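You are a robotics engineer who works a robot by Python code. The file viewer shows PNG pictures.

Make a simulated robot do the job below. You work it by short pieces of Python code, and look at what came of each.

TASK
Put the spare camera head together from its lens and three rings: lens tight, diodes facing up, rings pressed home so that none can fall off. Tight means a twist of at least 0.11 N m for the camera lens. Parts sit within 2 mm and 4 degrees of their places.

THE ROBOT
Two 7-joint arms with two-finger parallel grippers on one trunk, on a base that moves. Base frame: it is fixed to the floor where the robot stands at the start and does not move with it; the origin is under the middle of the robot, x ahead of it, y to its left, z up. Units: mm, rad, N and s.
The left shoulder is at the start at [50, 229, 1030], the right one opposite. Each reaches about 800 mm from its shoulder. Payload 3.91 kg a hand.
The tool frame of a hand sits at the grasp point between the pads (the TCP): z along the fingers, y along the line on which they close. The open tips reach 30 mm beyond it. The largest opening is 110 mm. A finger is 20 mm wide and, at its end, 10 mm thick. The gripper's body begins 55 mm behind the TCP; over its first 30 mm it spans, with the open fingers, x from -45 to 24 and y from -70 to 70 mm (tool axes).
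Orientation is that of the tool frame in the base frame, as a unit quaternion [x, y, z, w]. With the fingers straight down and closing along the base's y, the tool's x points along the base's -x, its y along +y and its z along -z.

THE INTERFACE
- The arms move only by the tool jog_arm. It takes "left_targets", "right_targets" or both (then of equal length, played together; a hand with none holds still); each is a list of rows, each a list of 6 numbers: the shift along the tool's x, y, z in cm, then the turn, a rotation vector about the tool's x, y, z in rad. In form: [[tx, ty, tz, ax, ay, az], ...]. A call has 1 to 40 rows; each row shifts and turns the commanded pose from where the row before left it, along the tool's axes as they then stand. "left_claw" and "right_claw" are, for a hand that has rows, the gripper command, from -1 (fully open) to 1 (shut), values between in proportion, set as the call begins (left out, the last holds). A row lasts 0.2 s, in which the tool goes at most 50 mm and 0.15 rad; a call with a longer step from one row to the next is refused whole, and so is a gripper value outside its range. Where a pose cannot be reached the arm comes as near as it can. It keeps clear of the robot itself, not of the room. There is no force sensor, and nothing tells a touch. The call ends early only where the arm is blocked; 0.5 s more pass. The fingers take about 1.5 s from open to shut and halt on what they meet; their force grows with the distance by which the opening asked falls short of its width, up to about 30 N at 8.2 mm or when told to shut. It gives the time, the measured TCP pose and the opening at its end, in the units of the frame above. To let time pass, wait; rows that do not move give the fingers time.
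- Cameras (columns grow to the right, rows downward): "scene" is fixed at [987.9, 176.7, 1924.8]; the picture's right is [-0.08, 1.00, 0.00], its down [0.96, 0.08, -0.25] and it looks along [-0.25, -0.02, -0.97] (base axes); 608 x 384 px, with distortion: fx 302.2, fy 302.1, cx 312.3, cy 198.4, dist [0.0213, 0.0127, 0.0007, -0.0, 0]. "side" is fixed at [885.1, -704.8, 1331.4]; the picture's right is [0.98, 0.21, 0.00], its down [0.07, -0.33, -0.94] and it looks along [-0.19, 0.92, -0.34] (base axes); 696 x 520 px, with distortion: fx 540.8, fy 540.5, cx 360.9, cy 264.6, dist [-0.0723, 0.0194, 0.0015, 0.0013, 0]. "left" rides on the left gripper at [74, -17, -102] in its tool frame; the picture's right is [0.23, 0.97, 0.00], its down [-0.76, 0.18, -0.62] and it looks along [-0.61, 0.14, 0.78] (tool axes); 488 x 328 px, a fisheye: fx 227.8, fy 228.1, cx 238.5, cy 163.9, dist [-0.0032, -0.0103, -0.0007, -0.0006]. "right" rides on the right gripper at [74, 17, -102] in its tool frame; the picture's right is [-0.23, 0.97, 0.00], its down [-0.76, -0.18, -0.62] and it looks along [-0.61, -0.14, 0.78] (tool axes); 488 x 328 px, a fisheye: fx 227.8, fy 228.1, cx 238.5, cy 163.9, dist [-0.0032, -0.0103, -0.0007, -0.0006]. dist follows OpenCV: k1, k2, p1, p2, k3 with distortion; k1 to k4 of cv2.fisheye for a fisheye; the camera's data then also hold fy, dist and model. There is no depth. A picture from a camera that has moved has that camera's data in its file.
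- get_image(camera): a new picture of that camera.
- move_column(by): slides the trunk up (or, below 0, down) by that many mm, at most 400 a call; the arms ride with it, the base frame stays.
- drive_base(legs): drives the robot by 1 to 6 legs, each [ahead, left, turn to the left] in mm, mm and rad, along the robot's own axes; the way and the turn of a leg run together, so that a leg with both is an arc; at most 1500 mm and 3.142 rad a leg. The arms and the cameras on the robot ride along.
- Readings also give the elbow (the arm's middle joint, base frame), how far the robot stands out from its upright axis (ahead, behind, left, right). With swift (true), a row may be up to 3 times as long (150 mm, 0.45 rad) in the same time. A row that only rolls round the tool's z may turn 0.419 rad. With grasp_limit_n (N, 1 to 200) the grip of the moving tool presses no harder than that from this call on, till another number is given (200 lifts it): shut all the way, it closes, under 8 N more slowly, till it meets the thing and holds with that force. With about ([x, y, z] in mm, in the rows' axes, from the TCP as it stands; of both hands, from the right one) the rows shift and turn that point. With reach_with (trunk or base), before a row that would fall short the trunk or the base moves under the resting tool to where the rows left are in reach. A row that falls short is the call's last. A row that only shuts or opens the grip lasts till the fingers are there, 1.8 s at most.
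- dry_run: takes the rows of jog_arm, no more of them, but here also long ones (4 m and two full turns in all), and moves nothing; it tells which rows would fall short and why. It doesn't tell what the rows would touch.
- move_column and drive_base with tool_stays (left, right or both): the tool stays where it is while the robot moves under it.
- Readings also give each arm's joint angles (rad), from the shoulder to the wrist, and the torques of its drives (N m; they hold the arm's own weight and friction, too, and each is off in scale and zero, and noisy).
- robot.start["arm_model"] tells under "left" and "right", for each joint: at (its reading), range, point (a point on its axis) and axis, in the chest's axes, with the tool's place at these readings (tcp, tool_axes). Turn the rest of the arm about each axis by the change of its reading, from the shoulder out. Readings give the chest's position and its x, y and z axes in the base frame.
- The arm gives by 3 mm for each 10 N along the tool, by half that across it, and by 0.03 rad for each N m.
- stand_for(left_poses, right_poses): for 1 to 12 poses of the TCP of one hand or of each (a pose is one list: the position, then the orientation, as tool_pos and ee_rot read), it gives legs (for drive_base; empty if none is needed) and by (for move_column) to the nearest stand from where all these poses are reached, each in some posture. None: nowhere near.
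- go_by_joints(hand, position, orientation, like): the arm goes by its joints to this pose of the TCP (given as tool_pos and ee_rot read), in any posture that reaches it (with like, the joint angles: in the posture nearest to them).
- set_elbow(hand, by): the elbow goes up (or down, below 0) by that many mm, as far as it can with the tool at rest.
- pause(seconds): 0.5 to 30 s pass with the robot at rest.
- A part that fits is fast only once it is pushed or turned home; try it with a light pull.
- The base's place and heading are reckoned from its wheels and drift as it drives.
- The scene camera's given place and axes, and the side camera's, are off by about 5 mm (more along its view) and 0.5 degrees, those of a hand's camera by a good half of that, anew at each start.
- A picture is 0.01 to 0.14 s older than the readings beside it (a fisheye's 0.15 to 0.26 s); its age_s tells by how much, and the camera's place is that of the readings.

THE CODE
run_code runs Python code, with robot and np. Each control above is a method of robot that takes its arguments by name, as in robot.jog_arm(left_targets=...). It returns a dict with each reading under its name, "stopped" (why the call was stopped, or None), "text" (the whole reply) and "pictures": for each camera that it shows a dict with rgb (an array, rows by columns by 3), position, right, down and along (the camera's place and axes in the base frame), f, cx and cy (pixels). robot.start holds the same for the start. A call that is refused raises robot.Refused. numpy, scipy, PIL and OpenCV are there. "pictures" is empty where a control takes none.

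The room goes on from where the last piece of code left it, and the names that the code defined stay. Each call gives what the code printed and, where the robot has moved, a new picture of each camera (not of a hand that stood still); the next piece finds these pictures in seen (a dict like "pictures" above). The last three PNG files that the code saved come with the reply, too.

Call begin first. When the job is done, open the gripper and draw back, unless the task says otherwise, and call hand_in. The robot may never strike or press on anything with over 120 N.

Request:
begin()

```text
The code runs in /workdir/runs/start0.
t: 0.0
left_tool_pos: [360.8, 209.4, 1218.5]
left_ee_rot: [-0.001, 1.0, -0.001, 0.0]
left_opening: 110.0
left_joint angles: [2.707, 0.616, -1.97, 1.419, 2.429, -2.011, 0.813]
left_joint torques: [10.03, -3.28, 3.9, -3.12, 0.0, 0.1, 0.11]
left_elbow: [168.4, 390.8, 1266.1]
right_tool_pos: [404.3, -98.7, 1155.2]
right_ee_rot: [0.0, 1.0, 0.001, -0.001]
right_opening: 109.8
right_joint angles: [2.213, 0.417, -1.447, 1.405, -1.005, 2.011, -1.984]
right_joint torques: [11.59, 0.02, 4.59, -2.73, 0.06, 0.02, -0.04]
right_elbow: [281.4, -335.5, 1208.7]
trunk travel left (down, up): [-250.0, 253.0]
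robot x, y, heading: [-0.6, 1.1, 0.001]
stands out: [450.0, 295.0, 465.0, 402.0]
chest position: [1.0, -0.8, 1029.2]
chest axes: [[1.0, 0.0, 0.0], [0.0, 1.0, 0.0], [0.0, 0.0, 1.0]]
at 0 s; pictures: scene, right, left, side
```

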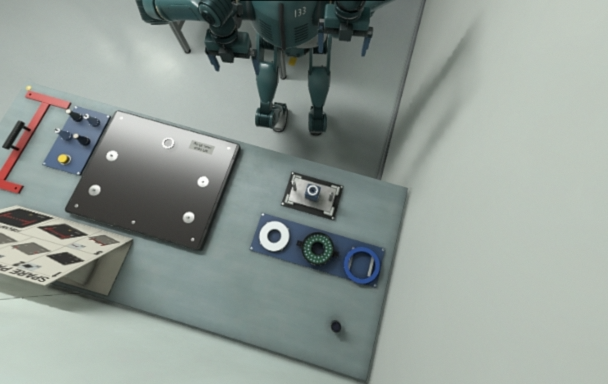

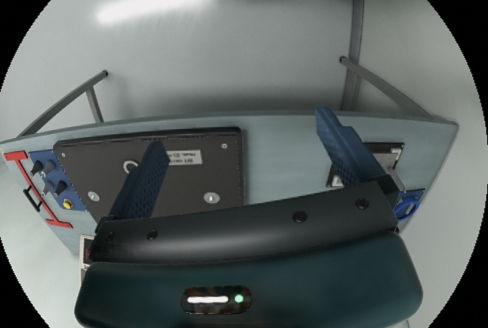

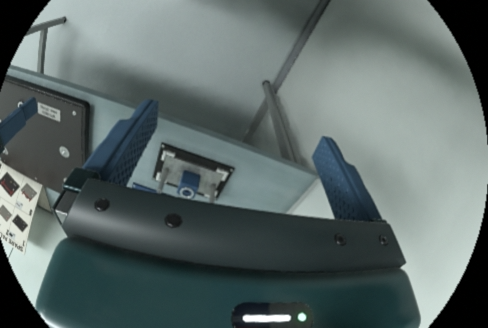

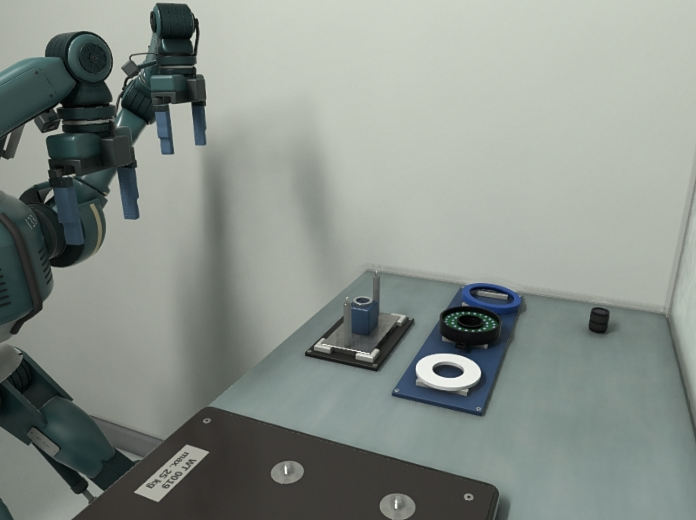

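```python
import cv2, numpy as np
from PIL import Image
print(robot.start.keys())
for k,v in robot.start['pictures'].items():
    print(k,{a:(b if a!='rgb' else b.shape) for a,b in v.items()})
print(robot.start['arm_model'])
def crop(p,x0,y0,x1,y1,s,name):
    im=p['rgb'] if isinstance(p,dict) else p
    c=cv2.resize(im[y0:y1,x0:x1],None,fx=s,fy=s,interpolation=cv2.INTER_CUBIC)
    Image.fromarray(c).save(name)
P=robot.start['pictures']
crop(P['scene'],230,150,420,350,5,'a.png')
crop(P['side'],290,250,630,430,4,'b.png')
crop(P['scene'],0,180,150,310,6,'c.png')
```

```text
dict_keys(['stopped', 'text', 't', 'left_tool_pos', 'left_ee_rot', 'left_opening', 'left_joint angles', 'left_joint torques', 'left_elbow', 'right_tool_pos', 'right_ee_rot', 'right_opening', 'right_joint angles', 'right_joint torques', 'right_elbow', 'trunk travel left (down, up)', 'robot x, y, heading', 'stands out', 'chest position', 'chest axes', 'pictures', 'arm_model'])
scene {'position': array([ 987.9,  176.7, 1924.8]), 'right': array([-0.0798,  0.9968,  0.    ]), 'down': array([ 0.9639,  0.0772, -0.2548]), 'along': array([-0.254 , -0.0203, -0.967 ]), 'f': 302.2, 'cx': 312.3, 'cy': 198.4, 'fy': 302.1, 'dist': array([ 0.0213,  0.0127,  0.0007, -0.    ,  0.    ]), 'model': 'radial', 'age_s': 0.128, 'rgb': (384, 608, 3)}
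right {'position': array([ 331.1,  -82. , 1256.4]), 'right': array([ 2.277e-01,  9.737e-01, -1.000e-04]), 'down': array([ 0.7624, -0.1782,  0.622 ]), 'along': array([ 0.6057, -0.1417, -0.783 ]), 'f': 227.8, 'cx': 238.5, 'cy': 163.9, 'fy': 228.1, 'dist': array([-0.0032, -0.0103, -0.0007, -0.0006]), 'model': 'fisheye', 'age_s': 0.237, 'rgb': (328, 488, 3)}
left {'position': array([ 286.3,  191.7, 1321. ]), 'right': array([-0.2275,  0.9738, -0.0014]), 'down': array([0.7621, 0.179 , 0.6223]), 'along': array([ 0.6062,  0.1404, -0.7828]), 'f': 227.8, 'cx': 238.5, 'cy': 163.9, 'fy': 228.1, 'dist': array([-0.0032, -0.0103, -0.0007, -0.0006]), 'model': 'fisheye', 'age_s': 0.196, 'rgb': (328, 488, 3)}
side {'position': array([ 885.1, -704.8, 1331.4]), 'right': array([0.9787, 0.2051, 0.    ]), 'down': array([ 0.0697, -0.3324, -0.9405]), 'along': array([-0.1929,  0.9205, -0.3397]), 'f': 540.8, 'cx': 360.9, 'cy': 264.6, 'fy': 540.5, 'dist': array([-0.0723,  0.0194,  0.0015,  0.0013,  0.    ]), 'model': 'radial', 'age_s': 0.122, 'rgb': (520, 696, 3)}
{'left': {'at': [2.70701, 0.6154, -1.97065, 1.4186, 2.42915, -2.0101, 0.81297], 'range': [[-1.15192, 2.96706], [-0.40143, 2.56563], [-2.56563, 2.56563], [0.03491, 2.51327], [-2.86234, 2.86234], [-2.00713, 2.00713], [-3.00197, 3.00197]], 'point': [[50.0, 164.6, 0.0], [50.0, 229.0, 0.0], [82.0, 282.7, 68.9], [168.1, 392.9, 236.0], [232.9, 343.6, 290.6], [359.9, 209.8, 377.7], [360.0, 209.7, 322.7]], 'axis': [[0.0, -1.0, 0.0], [-0.907, 0.0, 0.4211], [-0.3439, -0.5772, -0.7407], [0.7408, 0.3179, -0.5917], [-0.6225, 0.656, -0.4269], [-0.7256, -0.6881, 0.0008], [-0.0007, 0.0019, 1.0]], 'slides': [False, False, False, False, False, False, False], 'tcp': [360.1, 209.4, 187.7], 'tool_axes': [[-1.0, -0.001, -0.0007], [-0.001, 1.0, -0.0019], [0.0007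, -0.0019, -1.0]]}, 'right': {'at': [2.21378, 0.41661, -1.44688, 1.40551, -1.00496, 2.00992, -1.98392], 'range': [[-1.15192, 2.96706], [-0.40143, 2.56563], [-2.56563, 2.56563], [0.03491, 2.51327], [-2.86234, 2.86234], [-2.00713, 2.00713], [-3.00197, 3.00197]], 'point': [[50.0, -164.6, 0.0], [50.0, -229.0, 0.0], [118.1, -266.6, 51.0], [281.8, -336.3, 176.8], [330.4, -267.7, 227.3], [404.7, -98.7, 314.0], [404.7, -98.7, 259.0]], 'axis': [[0.0, -1.0, 0.0], [0.5996, 0.0, -0.8003], [0.7319, -0.4046, 0.5483], [-0.635, -0.113, 0.7642], [0.3643, 0.8285, 0.4252], [-0.9155, 0.4023, 0.0003], [-0.0003, 0.0002, -1.0]], 'slides': [False, False, False, False, False, False, False], 'tcp': [404.7, -98.6, 124.0], 'tool_axes': [[-1.0, 0.0009, 0.0003], [0.0009, 1.0, 0.0002], [-0.0003, 0.0002, -1.0]]}}
at 0 s; pictures: a.png, b.png, c.png
```

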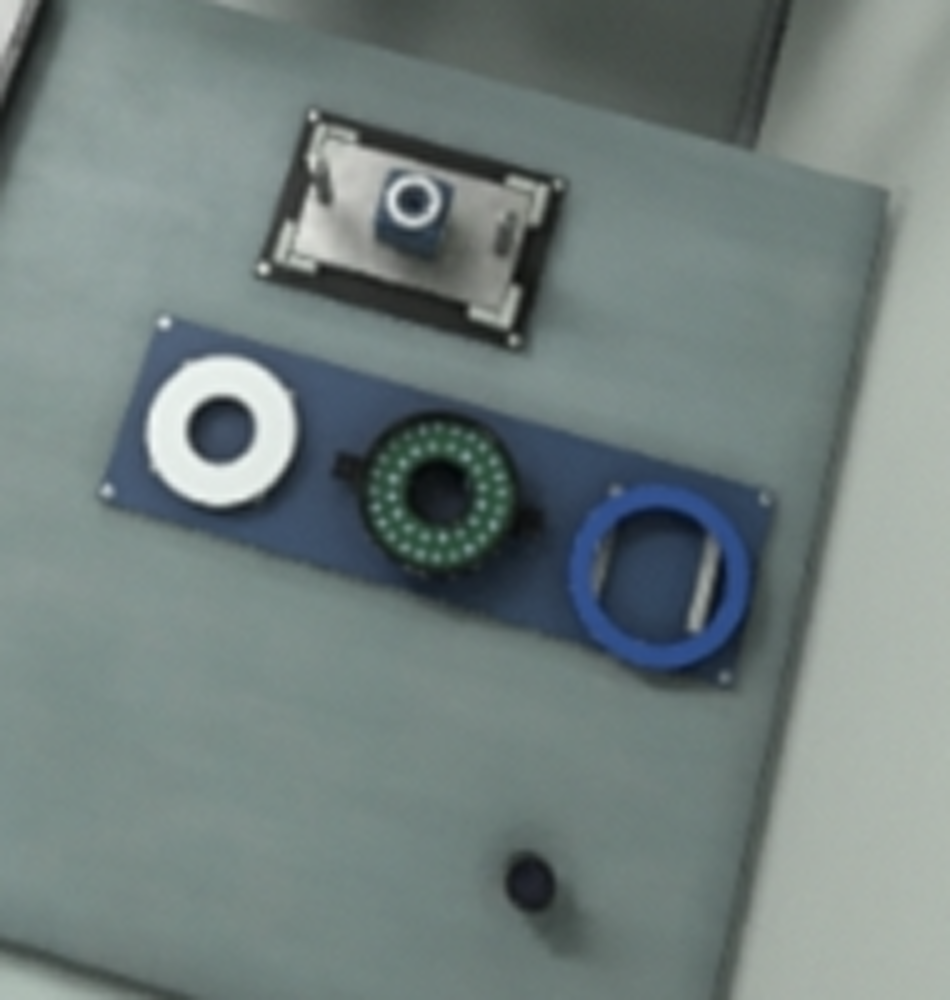

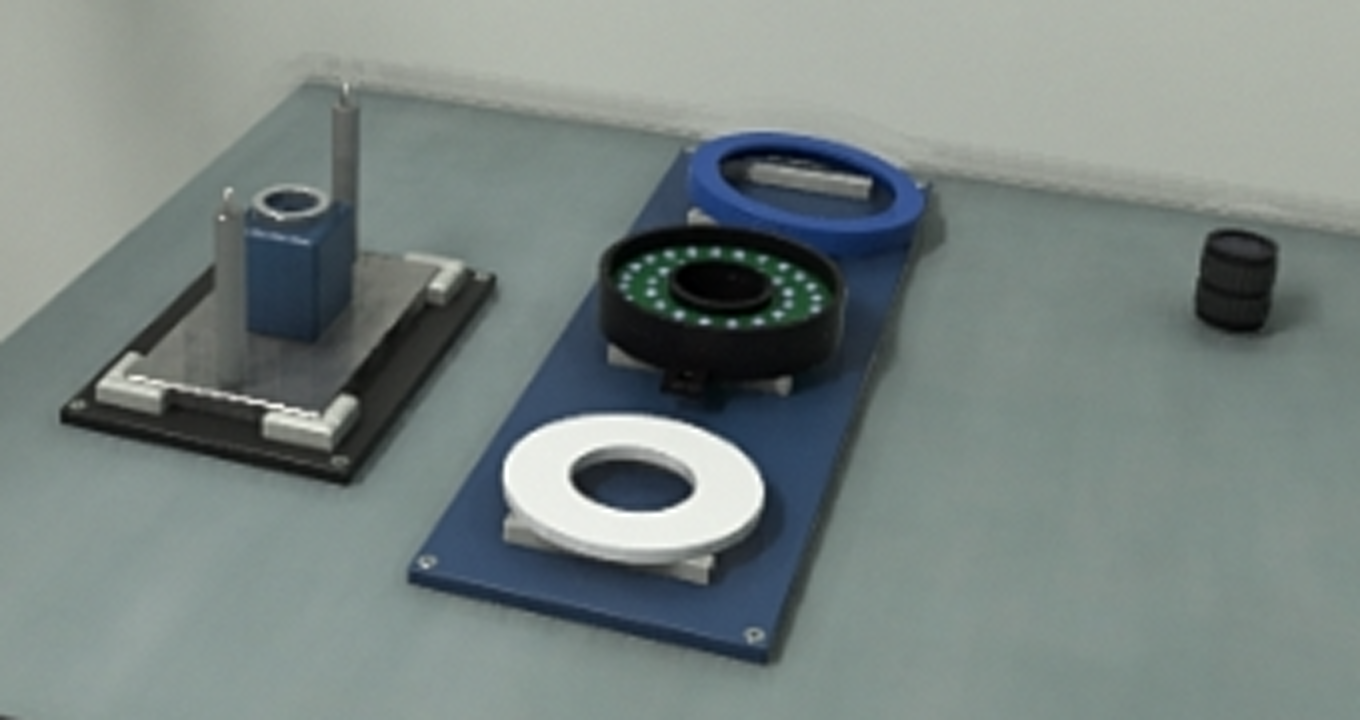

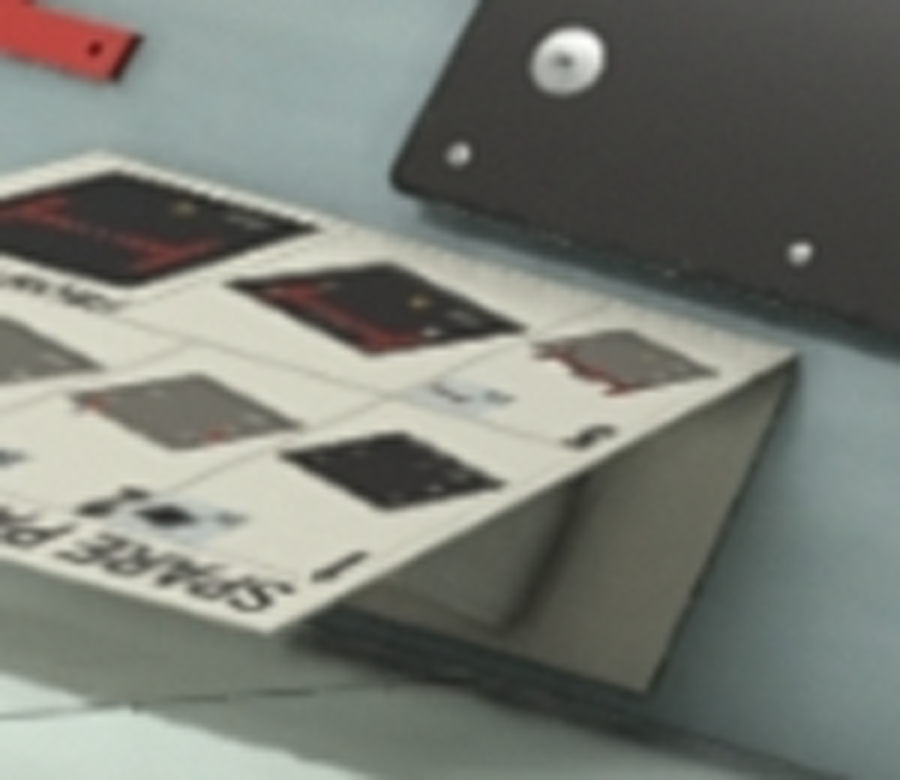

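```python
from scipy.spatial.transform import Rotation as Rot
np.set_printoptions(precision=2,suppress=True,linewidth=160)
def Kof(p): return np.array([[p['f'],0,p['cx']],[0,p.get('fy',p['f']),p['cy']],[0,0,1.]])
def Rof(p): return np.array([p['right'],p['down'],p['along']],float).T
def ray(p,u,v):
    pt=np.array([[[u,v]]],float)
    if p['model']=='fisheye': n=cv2.fisheye.undistortPoints(pt,Kof(p),np.array(p['dist'],float))[0,0]
    else: n=cv2.undistortPoints(pt,Kof(p),np.array(p['dist'],float))[0,0]
    d=Rof(p)@np.array([n[0],n[1],1]); return np.array(p['position'],float),d/np.linalg.norm(d)
def proj(p,X):
    X=np.atleast_2d(np.array(X,float)); c=(X-p['position'])@Rof(p)
    if p['model']=='fisheye':
        r=np.hypot(c[:,0],c[:,1]); th=np.arctan2(r,c[:,2]); k=p['dist']
        td=th*(1+k[0]*th**2+k[1]*th**4+k[2]*th**6+k[3]*th**8); s=td/np.maximum(r,1e-9)
        return np.stack([p['f']*c[:,0]*s+p['cx'],p['fy']*c[:,1]*s+p['cy']],1)
    return cv2.projectPoints(c.reshape(-1,1,3),np.zeros(3),np.zeros(3),Kof(p),np.array(p['dist'],float))[0].reshape(-1,2)
def onz(p,u,v,z):
    o,d=ray(p,u,v); return o+d*(z-o[2])/d[2]
def tri(obs):
    A=np.zeros((3,3));b=np.zeros(3);rs=[ray(*o) for o in obs]
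    for o,d in rs:
        M=np.eye(3)-np.outer(d,d);A+=M;b+=M@o
    X=np.linalg.solve(A,b)
    return X,np.array([np.linalg.norm(np.cross(X-o,d)) for o,d in rs])
sc=lambda x,y:(P['scene'],230+(x+.5)/5-.5,150+(y+.5)/5-.5)
sd=lambda x,y:(P['side'],290+(x+.5)/4-.5,250+(y+.5)/4-.5)
for n,a,b in [('mount',(412,200),(292,201)),('white',(221,430),(634,480)),('led',(440,493),(722,277)),('blue',(660,576),(806,182)),('lens',(530,882),(1241,243)),
  ('tray1',(164,322),(427,562)),('tray2',(107,491),(755,635)),('tray3',(765,498),(690,151)),('tray4',(725,677),(925,186)),('n1',(314,117),(78,405)),('n2',(263,269),(340,462)),('n3',(515,341),(483,276)),('corner',(888,190),(305,85))]:
    print(n,*tri([sc(*a),sd(*b)]))
```

```text
mount [705.01 153.06 949.76] [3.52 3.52]
white [863.31  34.8  896.87] [4.37 4.37]
led [894.03 186.42 914.89] [2.87 2.87]
blue [934.66 335.41 901.96] [2.36 2.36]
lens [1127.09  258.93  919.79] [3.65 3.65]
tray1 [789.78 -15.35 882.6 ] [5. 5.]
tray2 [909.98 -40.06 883.38] [5.24 5.24]
tray3 [875.67 407.26 885.2 ] [1.86 1.86]
tray4 [996.7  382.75 885.42] [3.89 3.89]
n1 [627.84  75.23 881.38] [3.65 3.65]
n2 [745.36  50.02 882.38] [4.32 4.32]
n3 [782.27 231.32 883.88] [3.35 3.35]
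corner [645.14 494.01 874.06] [1.03 1.03]
at 0 s; pictures: none, as the robot has not moved
```

```python
TH=-0.2
def Rz(a): return Rot.from_rotvec([0,0,a]).as_matrix()
R0=np.diag([-1.,1,-1])
def Rd(yaw): return Rz(yaw)@R0
def q(R): return Rot.from_matrix(R).as_quat().tolist()
for n,p in [('lens',[1127,259,905]),('blue',[935,335,900]),('mount',[705,153,970])]:
    for h in ['left','right']:
        r=robot.stand_for(**{h+'_poses':[p+q(Rd(TH))]})
        print(n,h,r['text'])
print(onz(P['scene'],272,128,0),onz(P['scene'],317,134,0),onz(P['scene'],380,178,0),onz(P['scene'],420,20,0))
crop(P['scene'],130,0,440,200,4,'a.png')
crop(P['side'],0,0,300,520,2,'b.png')
```

```text
lens left legs: [[375.0, 225.0, 0.0], [0.0, 0.0, -1.571]]
by: 0.0
lens right legs: [[375.0, 225.0, 0.0], [0.0, 0.0, 1.047]]
by: 0.0
blue left legs: [[375.0, 0.0, 0.0], [0.0, 0.0, -0.262]]
by: 0.0
blue right legs: [[375.0, 225.0, 0.0], [0.0, 0.0, 0.524]]
by: 0.0
mount left legs: [[225.0, 0.0, 0.0]]
by: 0.0
mount right legs: [[300.0, 75.0, 0.0]]
by: 0.0
[  -4.01 -185.98    0.  ] [ 16.54 131.87   0.  ] [305.14 577.04   0.  ] [-999.86  848.82    0.  ]
at 0 s; pictures: scene, side, a.png, b.png
```

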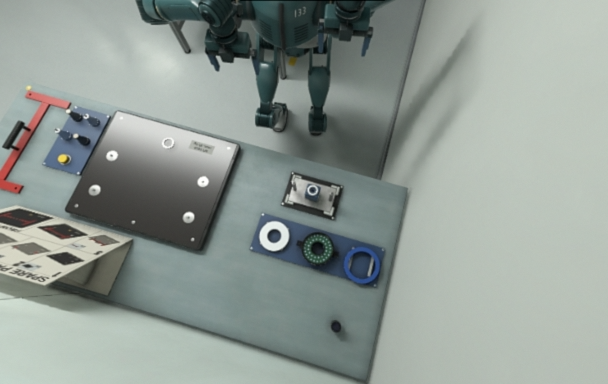

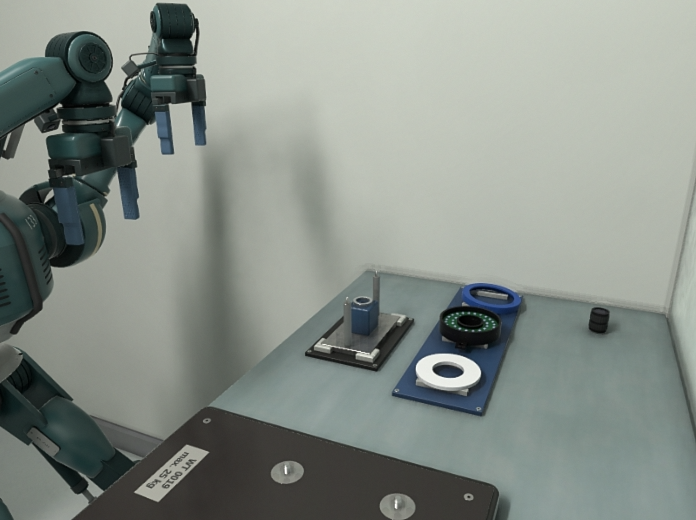

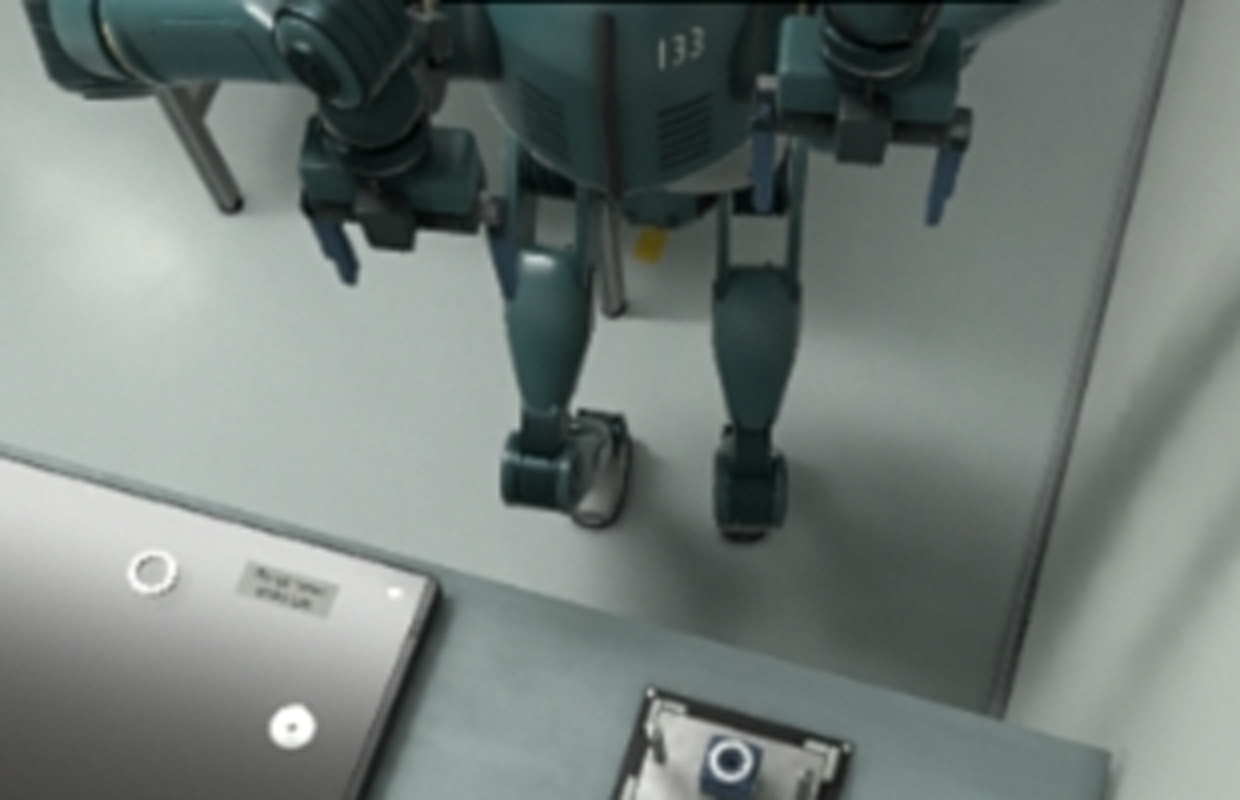

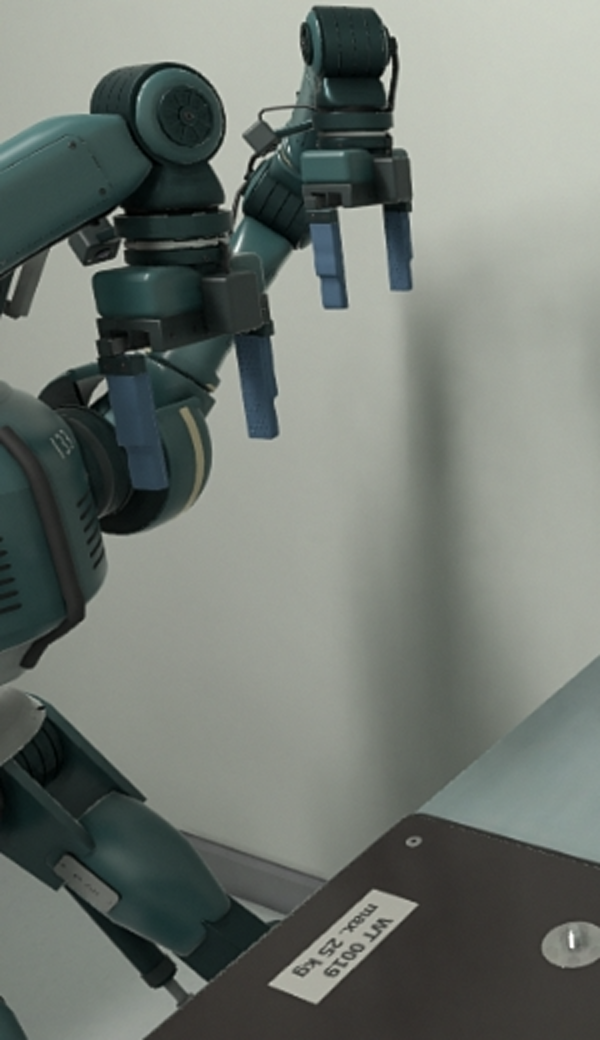

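```python
S=dict(robot.start)
def upd(r):
    global S
    S={**S,**{k:v for k,v in r.items() if k!='pictures'}}
    if r.get('stopped'): print('STOPPED:',r['stopped'])
    return r
def pose(h='left'): return np.array(S[h+'_tool_pos'],float),Rot.from_quat(S[h+'_ee_rot']).as_matrix()
B=Rz(TH)
def b2w(p): return B@np.array(p,float)
def w2b(p): return np.array(p,float)@B
r=upd(robot.drive_base(legs=[[0,0,TH],[280,30,0]]))
print(r['text'])
```

```text
t: 3.0
left_tool_pos: [676.4, 106.4, 1218.3]
left_ee_rot: [0.102, 0.995, -0.001, -0.001]
left_opening: 110.0
left_joint angles: [2.707, 0.614, -1.97, 1.419, 2.429, -2.011, 0.813]
left_joint torques: [10.04, -2.9, 3.92, -3.04, -0.01, 0.11, 0.09]
left_elbow: [524.4, 323.6, 1265.6]
right_tool_pos: [657.7, -203.1, 1154.1]
right_ee_rot: [0.102, 0.995, 0.0, -0.001]
right_opening: 109.8
right_joint angles: [2.213, 0.417, -1.447, 1.405, -1.005, 2.011, -1.984]
right_joint torques: [11.55, 0.4, 4.43, -2.67, 0.01, 0.07, -0.09]
right_elbow: [488.0, -413.0, 1207.6]
trunk travel left (down, up): [-250.0, 253.0]
robot x, y, heading: [280.2, -29.1, -0.197]
stands out: [450.0, 295.0, 465.0, 402.0]
chest position: [282.7, -24.4, 1028.9]
chest axes: [[0.9794, -0.2018, -0.0003], [0.2018, 0.9794, 0.0], [0.0003, 0.0, 1.0]]
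at 3 s; pictures: scene, right, left, side
```

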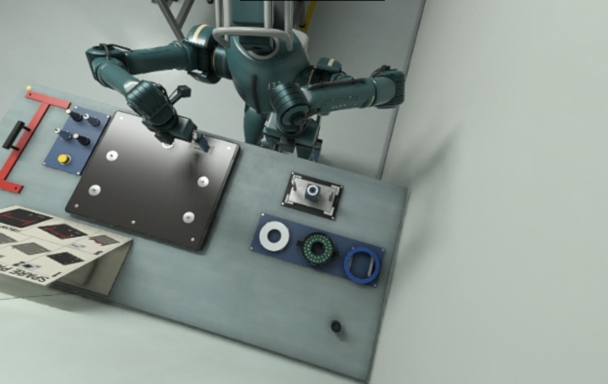

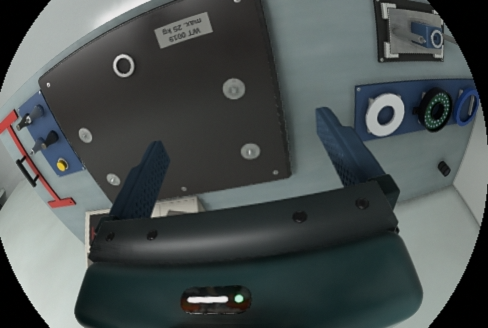

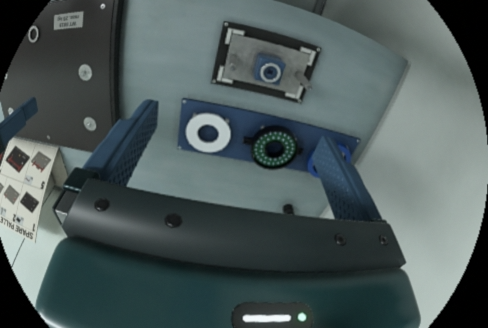

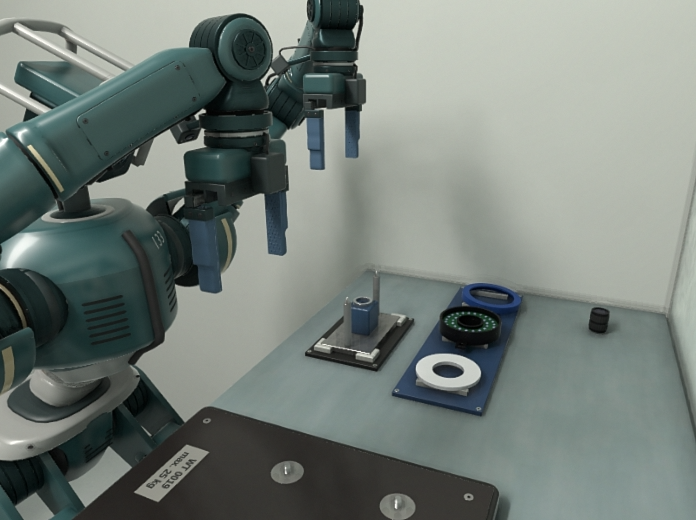

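```python
def rows_for(p0,Ra,p1,Rb,step=30.,astep=0.12,n=None):
    rv=Rot.from_matrix(Ra.T@Rb).as_rotvec(); d=np.array(p1,float)-p0
    if n is None: n=max(1,int(np.ceil(np.linalg.norm(d)/step)),int(np.ceil(np.linalg.norm(rv)/astep)))
    rows=[];R=Ra.copy();dR=Rot.from_rotvec(rv/n).as_matrix()
    for i in range(n):
        rows.append(list(R.T@d/n/10)+list(rv/n)); R=R@dR
    return [[float(x) for x in r] for r in rows]
def show(h='left'):
    p,R=pose(h); e=Rot.from_matrix((B.T@R)@R0.T).as_rotvec()
    print(h,'uvz',w2b(p),'rot',np.round(e,3).tolist(),'open',S[h+'_opening'],'q',np.array(S[h+'_joint angles']),'elb',w2b(S[h+'_elbow']),'tq',np.array(S[h+'_joint torques']))
def Rb(yaw=0,pitch=0,roll=0):
    # bench-frame orientation: yaw about z; pitch>0 points the fingers ahead (+u)
    return B@Rz(yaw)@Rot.from_rotvec([0,-pitch,0]).as_matrix()@Rot.from_rotvec([roll,0,0]).as_matrix()@R0
def dry(uvz,R,h='left'):
    p,Ra=pose(h); r=robot.dry_run(**{h+'_targets':rows_for(p,Ra,b2w(uvz),R,step=45,astep=.14)}); print(uvz,r['text'])
def go(uvz,R=None,h='left',step=30.,astep=.12,quiet=False,**kw):
    p,Ra=pose(h)
    if R is None: R=Ra
    rows=rows_for(p,Ra,b2w(uvz),R,step,astep)
    for i in range(0,len(rows),40):
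        r=upd(robot.jog_arm(**{h+'_targets':rows[i:i+40]},**kw))
        if r.get('stopped'): break
    if not quiet: show(h)
    return r
r=upd(robot.move_column(by=150)); print(r['text'])
dry([660,291,1080],Rb())
dry([849,516,900],Rb())
dry([1053,479,900],Rb())
dry([1053,479,900],Rb(0.3,0.9))
```

```text
t: 5.3
left_tool_pos: [677.2, 107.9, 1367.5]
left_ee_rot: [0.102, 0.995, -0.001, -0.001]
left_opening: 110.0
left_joint angles: [2.709, 0.614, -1.976, 1.419, 2.431, -2.009, 0.812]
left_joint torques: [10.31, -3.7, 4.14, -3.31, 0.07, 0.0, 0.06]
left_elbow: [525.5, 325.7, 1417.6]
right_tool_pos: [658.7, -203.3, 1302.6]
right_ee_rot: [0.102, 0.995, 0.0, -0.001]
right_opening: 109.8
right_joint angles: [2.215, 0.417, -1.449, 1.407, -1.004, 2.009, -1.984]
right_joint torques: [12.35, -0.49, 5.21, -2.9, 0.15, 0.15, -0.06]
right_elbow: [489.7, -411.6, 1355.7]
trunk travel left (down, up): [-400.0, 103.0]
robot x, y, heading: [281.4, -23.3, -0.207]
stands out: [450.0, 295.0, 465.0, 402.0]
chest position: [281.8, -25.0, 1180.0]
chest axes: [[0.9794, -0.2018, -0.0002], [0.2018, 0.9794, 0.0], [0.0002, 0.0, 1.0]]
[660, 291, 1080] every row is in reach
[849, 516, 900] every row is in reach
[1053, 479, 900] left hand would fall short: row 11, 12, 13, 14, 15 (row 11: the arm is stretched; short by 31.0 mm and 0.0 rad; no clear posture reaches the last pose from here; it does with the base 300.0 mm ahead and 0.0 to the left; with reach_with the robot looks for a place from which the rows are in reach)
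[1053, 479, 900] left hand would fall short: row 15 (row 15: the arm is stretched; short by 18.0 mm and 0.017 rad; the last pose is in reach with the trunk moved by -100.0 mm; with reach_with the robot looks for a place from which the rows are in reach)
at 5 s; pictures: scene, right, left, side
```

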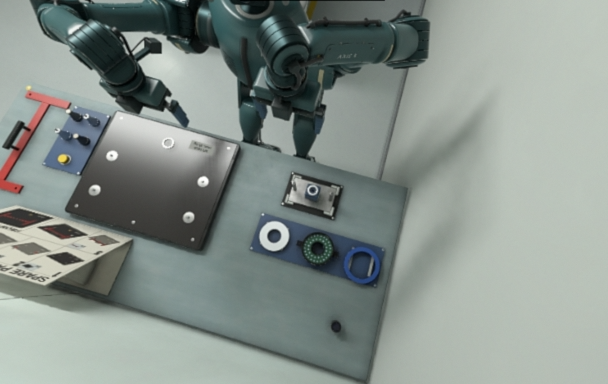

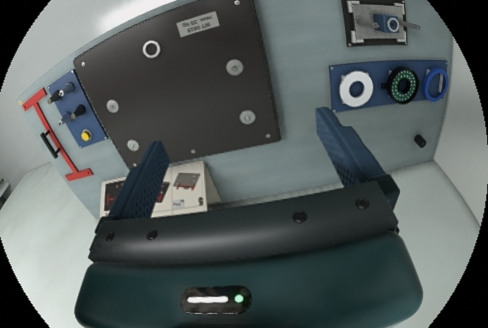

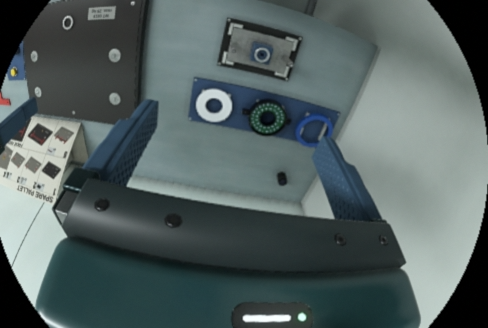

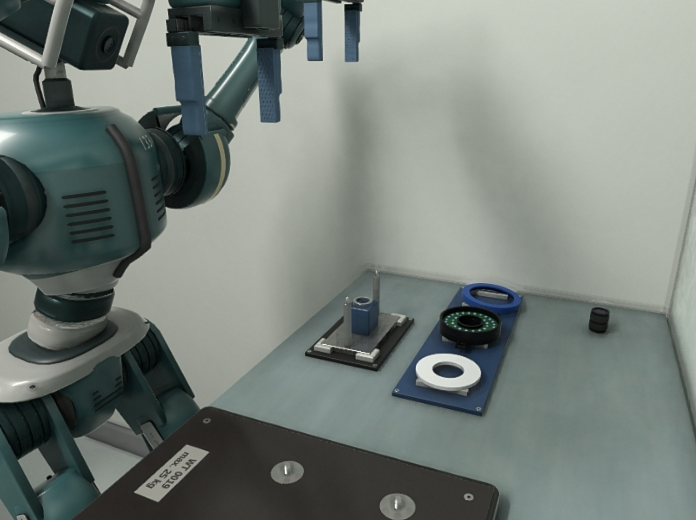

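```python
LOG={}
def snap(name,cam='left'):
    r=robot.get_image(camera=cam); p=r['pictures'][cam]; p=dict(p); p['tcp']=pose('left' if cam!='right' else 'right'); LOG[name]=p; return p
def big(p,name,s=3,box=None,gamma=1.0):
    im=p['rgb']
    if box: im=im[box[1]:box[3],box[0]:box[2]]
    if gamma!=1: im=(255*(im/255.)**gamma).astype(np.uint8)
    Image.fromarray(cv2.resize(im,None,fx=s,fy=s,interpolation=cv2.INTER_CUBIC)).save(name)
go([660,291,1200],Rb())
go([660,291,1060],Rb())
robot.pause(seconds=0.5)
p=snap('h1'); big(p,'a.png')
print({k:v for k,v in p.items() if k!='rgb'})
```

```text
left uvz [ 660.84  291.09 1199.8 ] rot [-0.002, 0.002, -0.004] open 110.0 q [ 2.57  0.93 -2.12  1.88  2.18 -1.7   0.83] elb [ 449.08  500.19 1341.1 ] tq [10.93 -4.74  5.58 -2.75  0.06  0.02  0.1 ]
left uvz [ 659.71  290.15 1059.9 ] rot [0.003, -0.008, 0.006] open 110.0 q [ 2.26  1.05 -2.14  2.11  1.87 -1.45  0.95] elb [ 469.21  520.7  1279.9 ] tq [11.16 -3.79  5.5  -1.24 -0.06  0.17  0.07]
{'position': array([ 627.5,  150.4, 1163.1]), 'right': array([-0.03,  1.  ,  0.  ]), 'down': array([0.78, 0.03, 0.63]), 'along': array([ 0.63,  0.02, -0.78]), 'f': 227.8, 'cx': 238.5, 'cy': 163.9, 'fy': 228.1, 'dist': array([-0.  , -0.01, -0.  , -0.  ]), 'model': 'fisheye', 'age_s': 0.202, 'tcp': (array([ 704.2,  153.3, 1059.9]), array([[-0.98,  0.19,  0.01],
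       [ 0.19,  0.98,  0.  ],
       [-0.01,  0.  , -1.  ]]))}
at 9 s; pictures: scene, left, side, a.png
```

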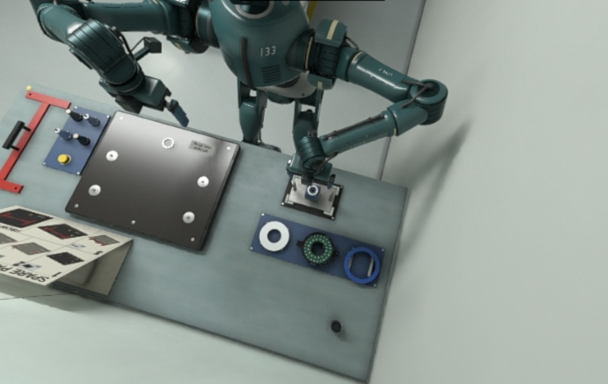

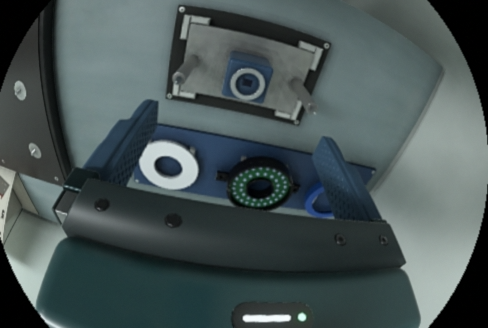

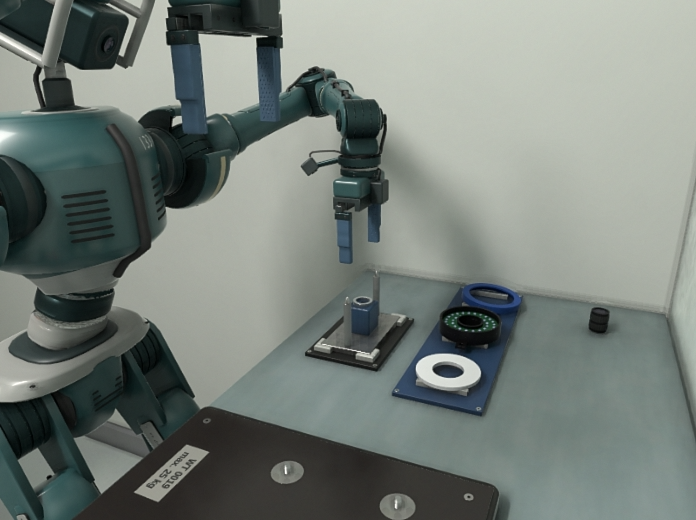

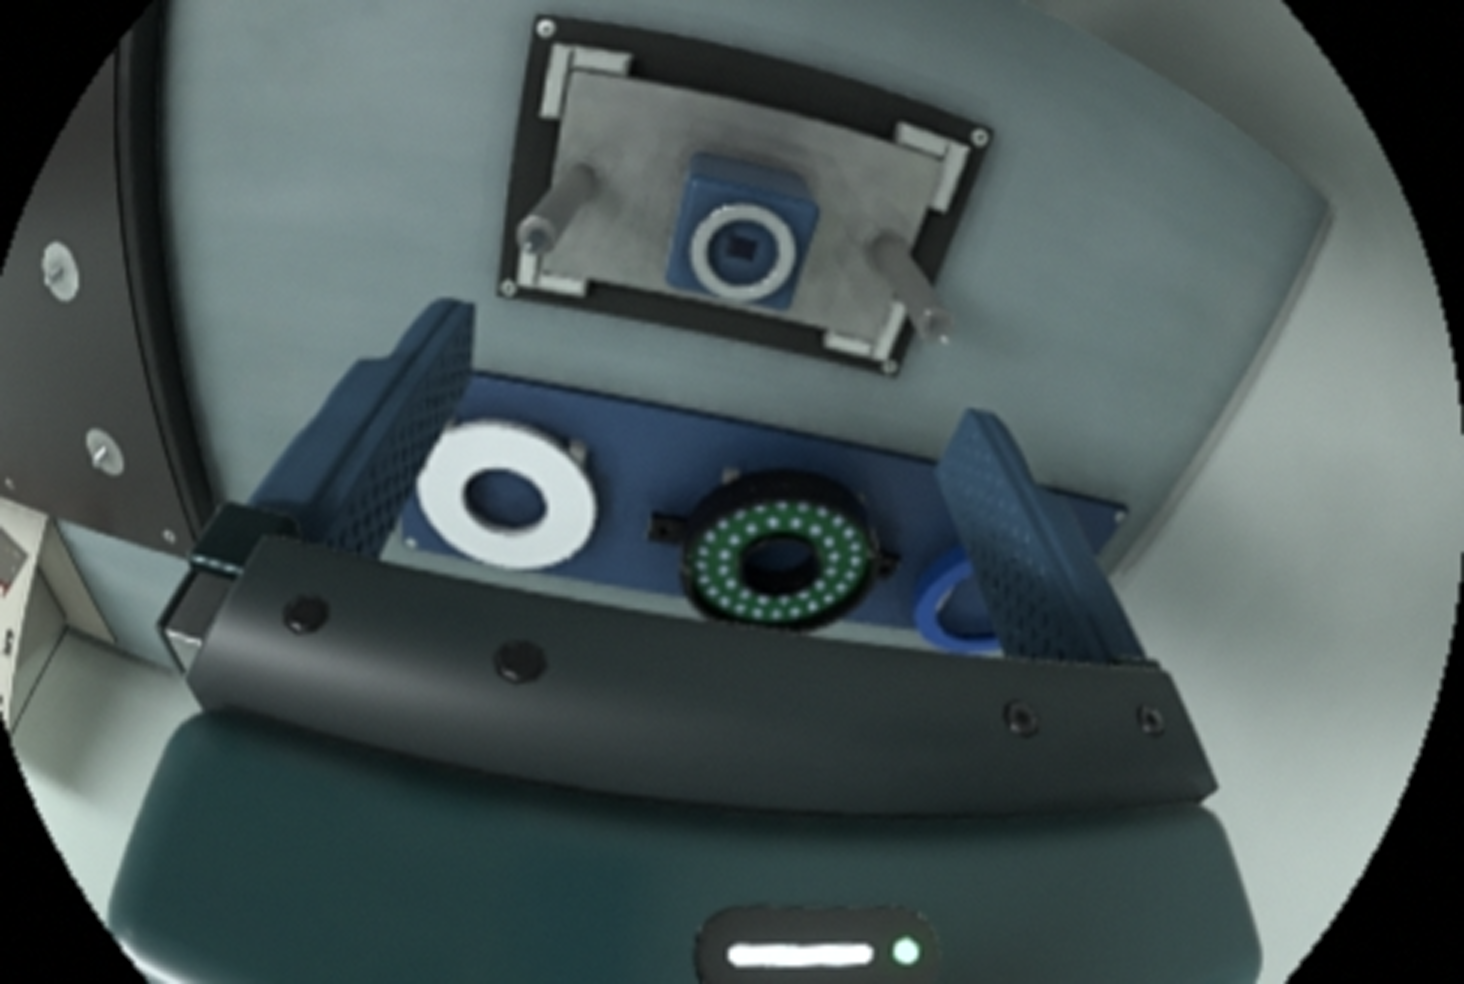

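```python
print(S['left_tool_pos'],S['left_ee_rot'],p['right'].tolist())
def look(name,uvz,R,**kw):
    go(uvz,R,**kw); upd(robot.pause(seconds=0.5)); return snap(name)
look('h2',[730,291,1040],Rb(0,-0.3))
look('r1',[860,230,990],Rb(0,-0.3))
look('r2',[860,370,1000],Rb(0,-0.3))
big(LOG['h2'],'a.png');big(LOG['r1'],'b.png');big(LOG['r2'],'c.png')
```

```text
[704.2, 153.3, 1059.9] [0.097, 0.995, 0.001, 0.004] [-0.0348, 0.9994, 0.0003]
left uvz [ 730.19  290.25 1039.9 ] rot [-0.001, 0.307, -0.001] open 110.0 q [ 2.03  0.77 -2.12  1.57  2.09 -1.61  0.67] elb [ 547.79  462.24 1275.8 ] tq [15.41 -2.48  6.12 -1.14  0.09 -0.05  0.14]
left uvz [861.47 231.56 990.  ] rot [-0.002, 0.302, 0.005] open 110.0 q [ 1.71  0.26 -2.05  0.7   2.11 -1.69  0.37] elb [ 633.97  322.48 1214.4 ] tq [20.2  -0.11  3.52 -1.67  0.01 -0.1   0.13]
left uvz [860.77 369.88 999.6 ] rot [-0.002, 0.3, -0.001] open 110.0 q [ 1.74  0.44 -2.17  0.59  2.12 -1.72  0.07] elb [ 614.04  375.99 1213.6 ] tq [19.   -1.54  3.26 -2.36 -0.06 -0.28  0.06]
at 15 s; pictures: scene, left, side, a.png, b.png, c.png
```

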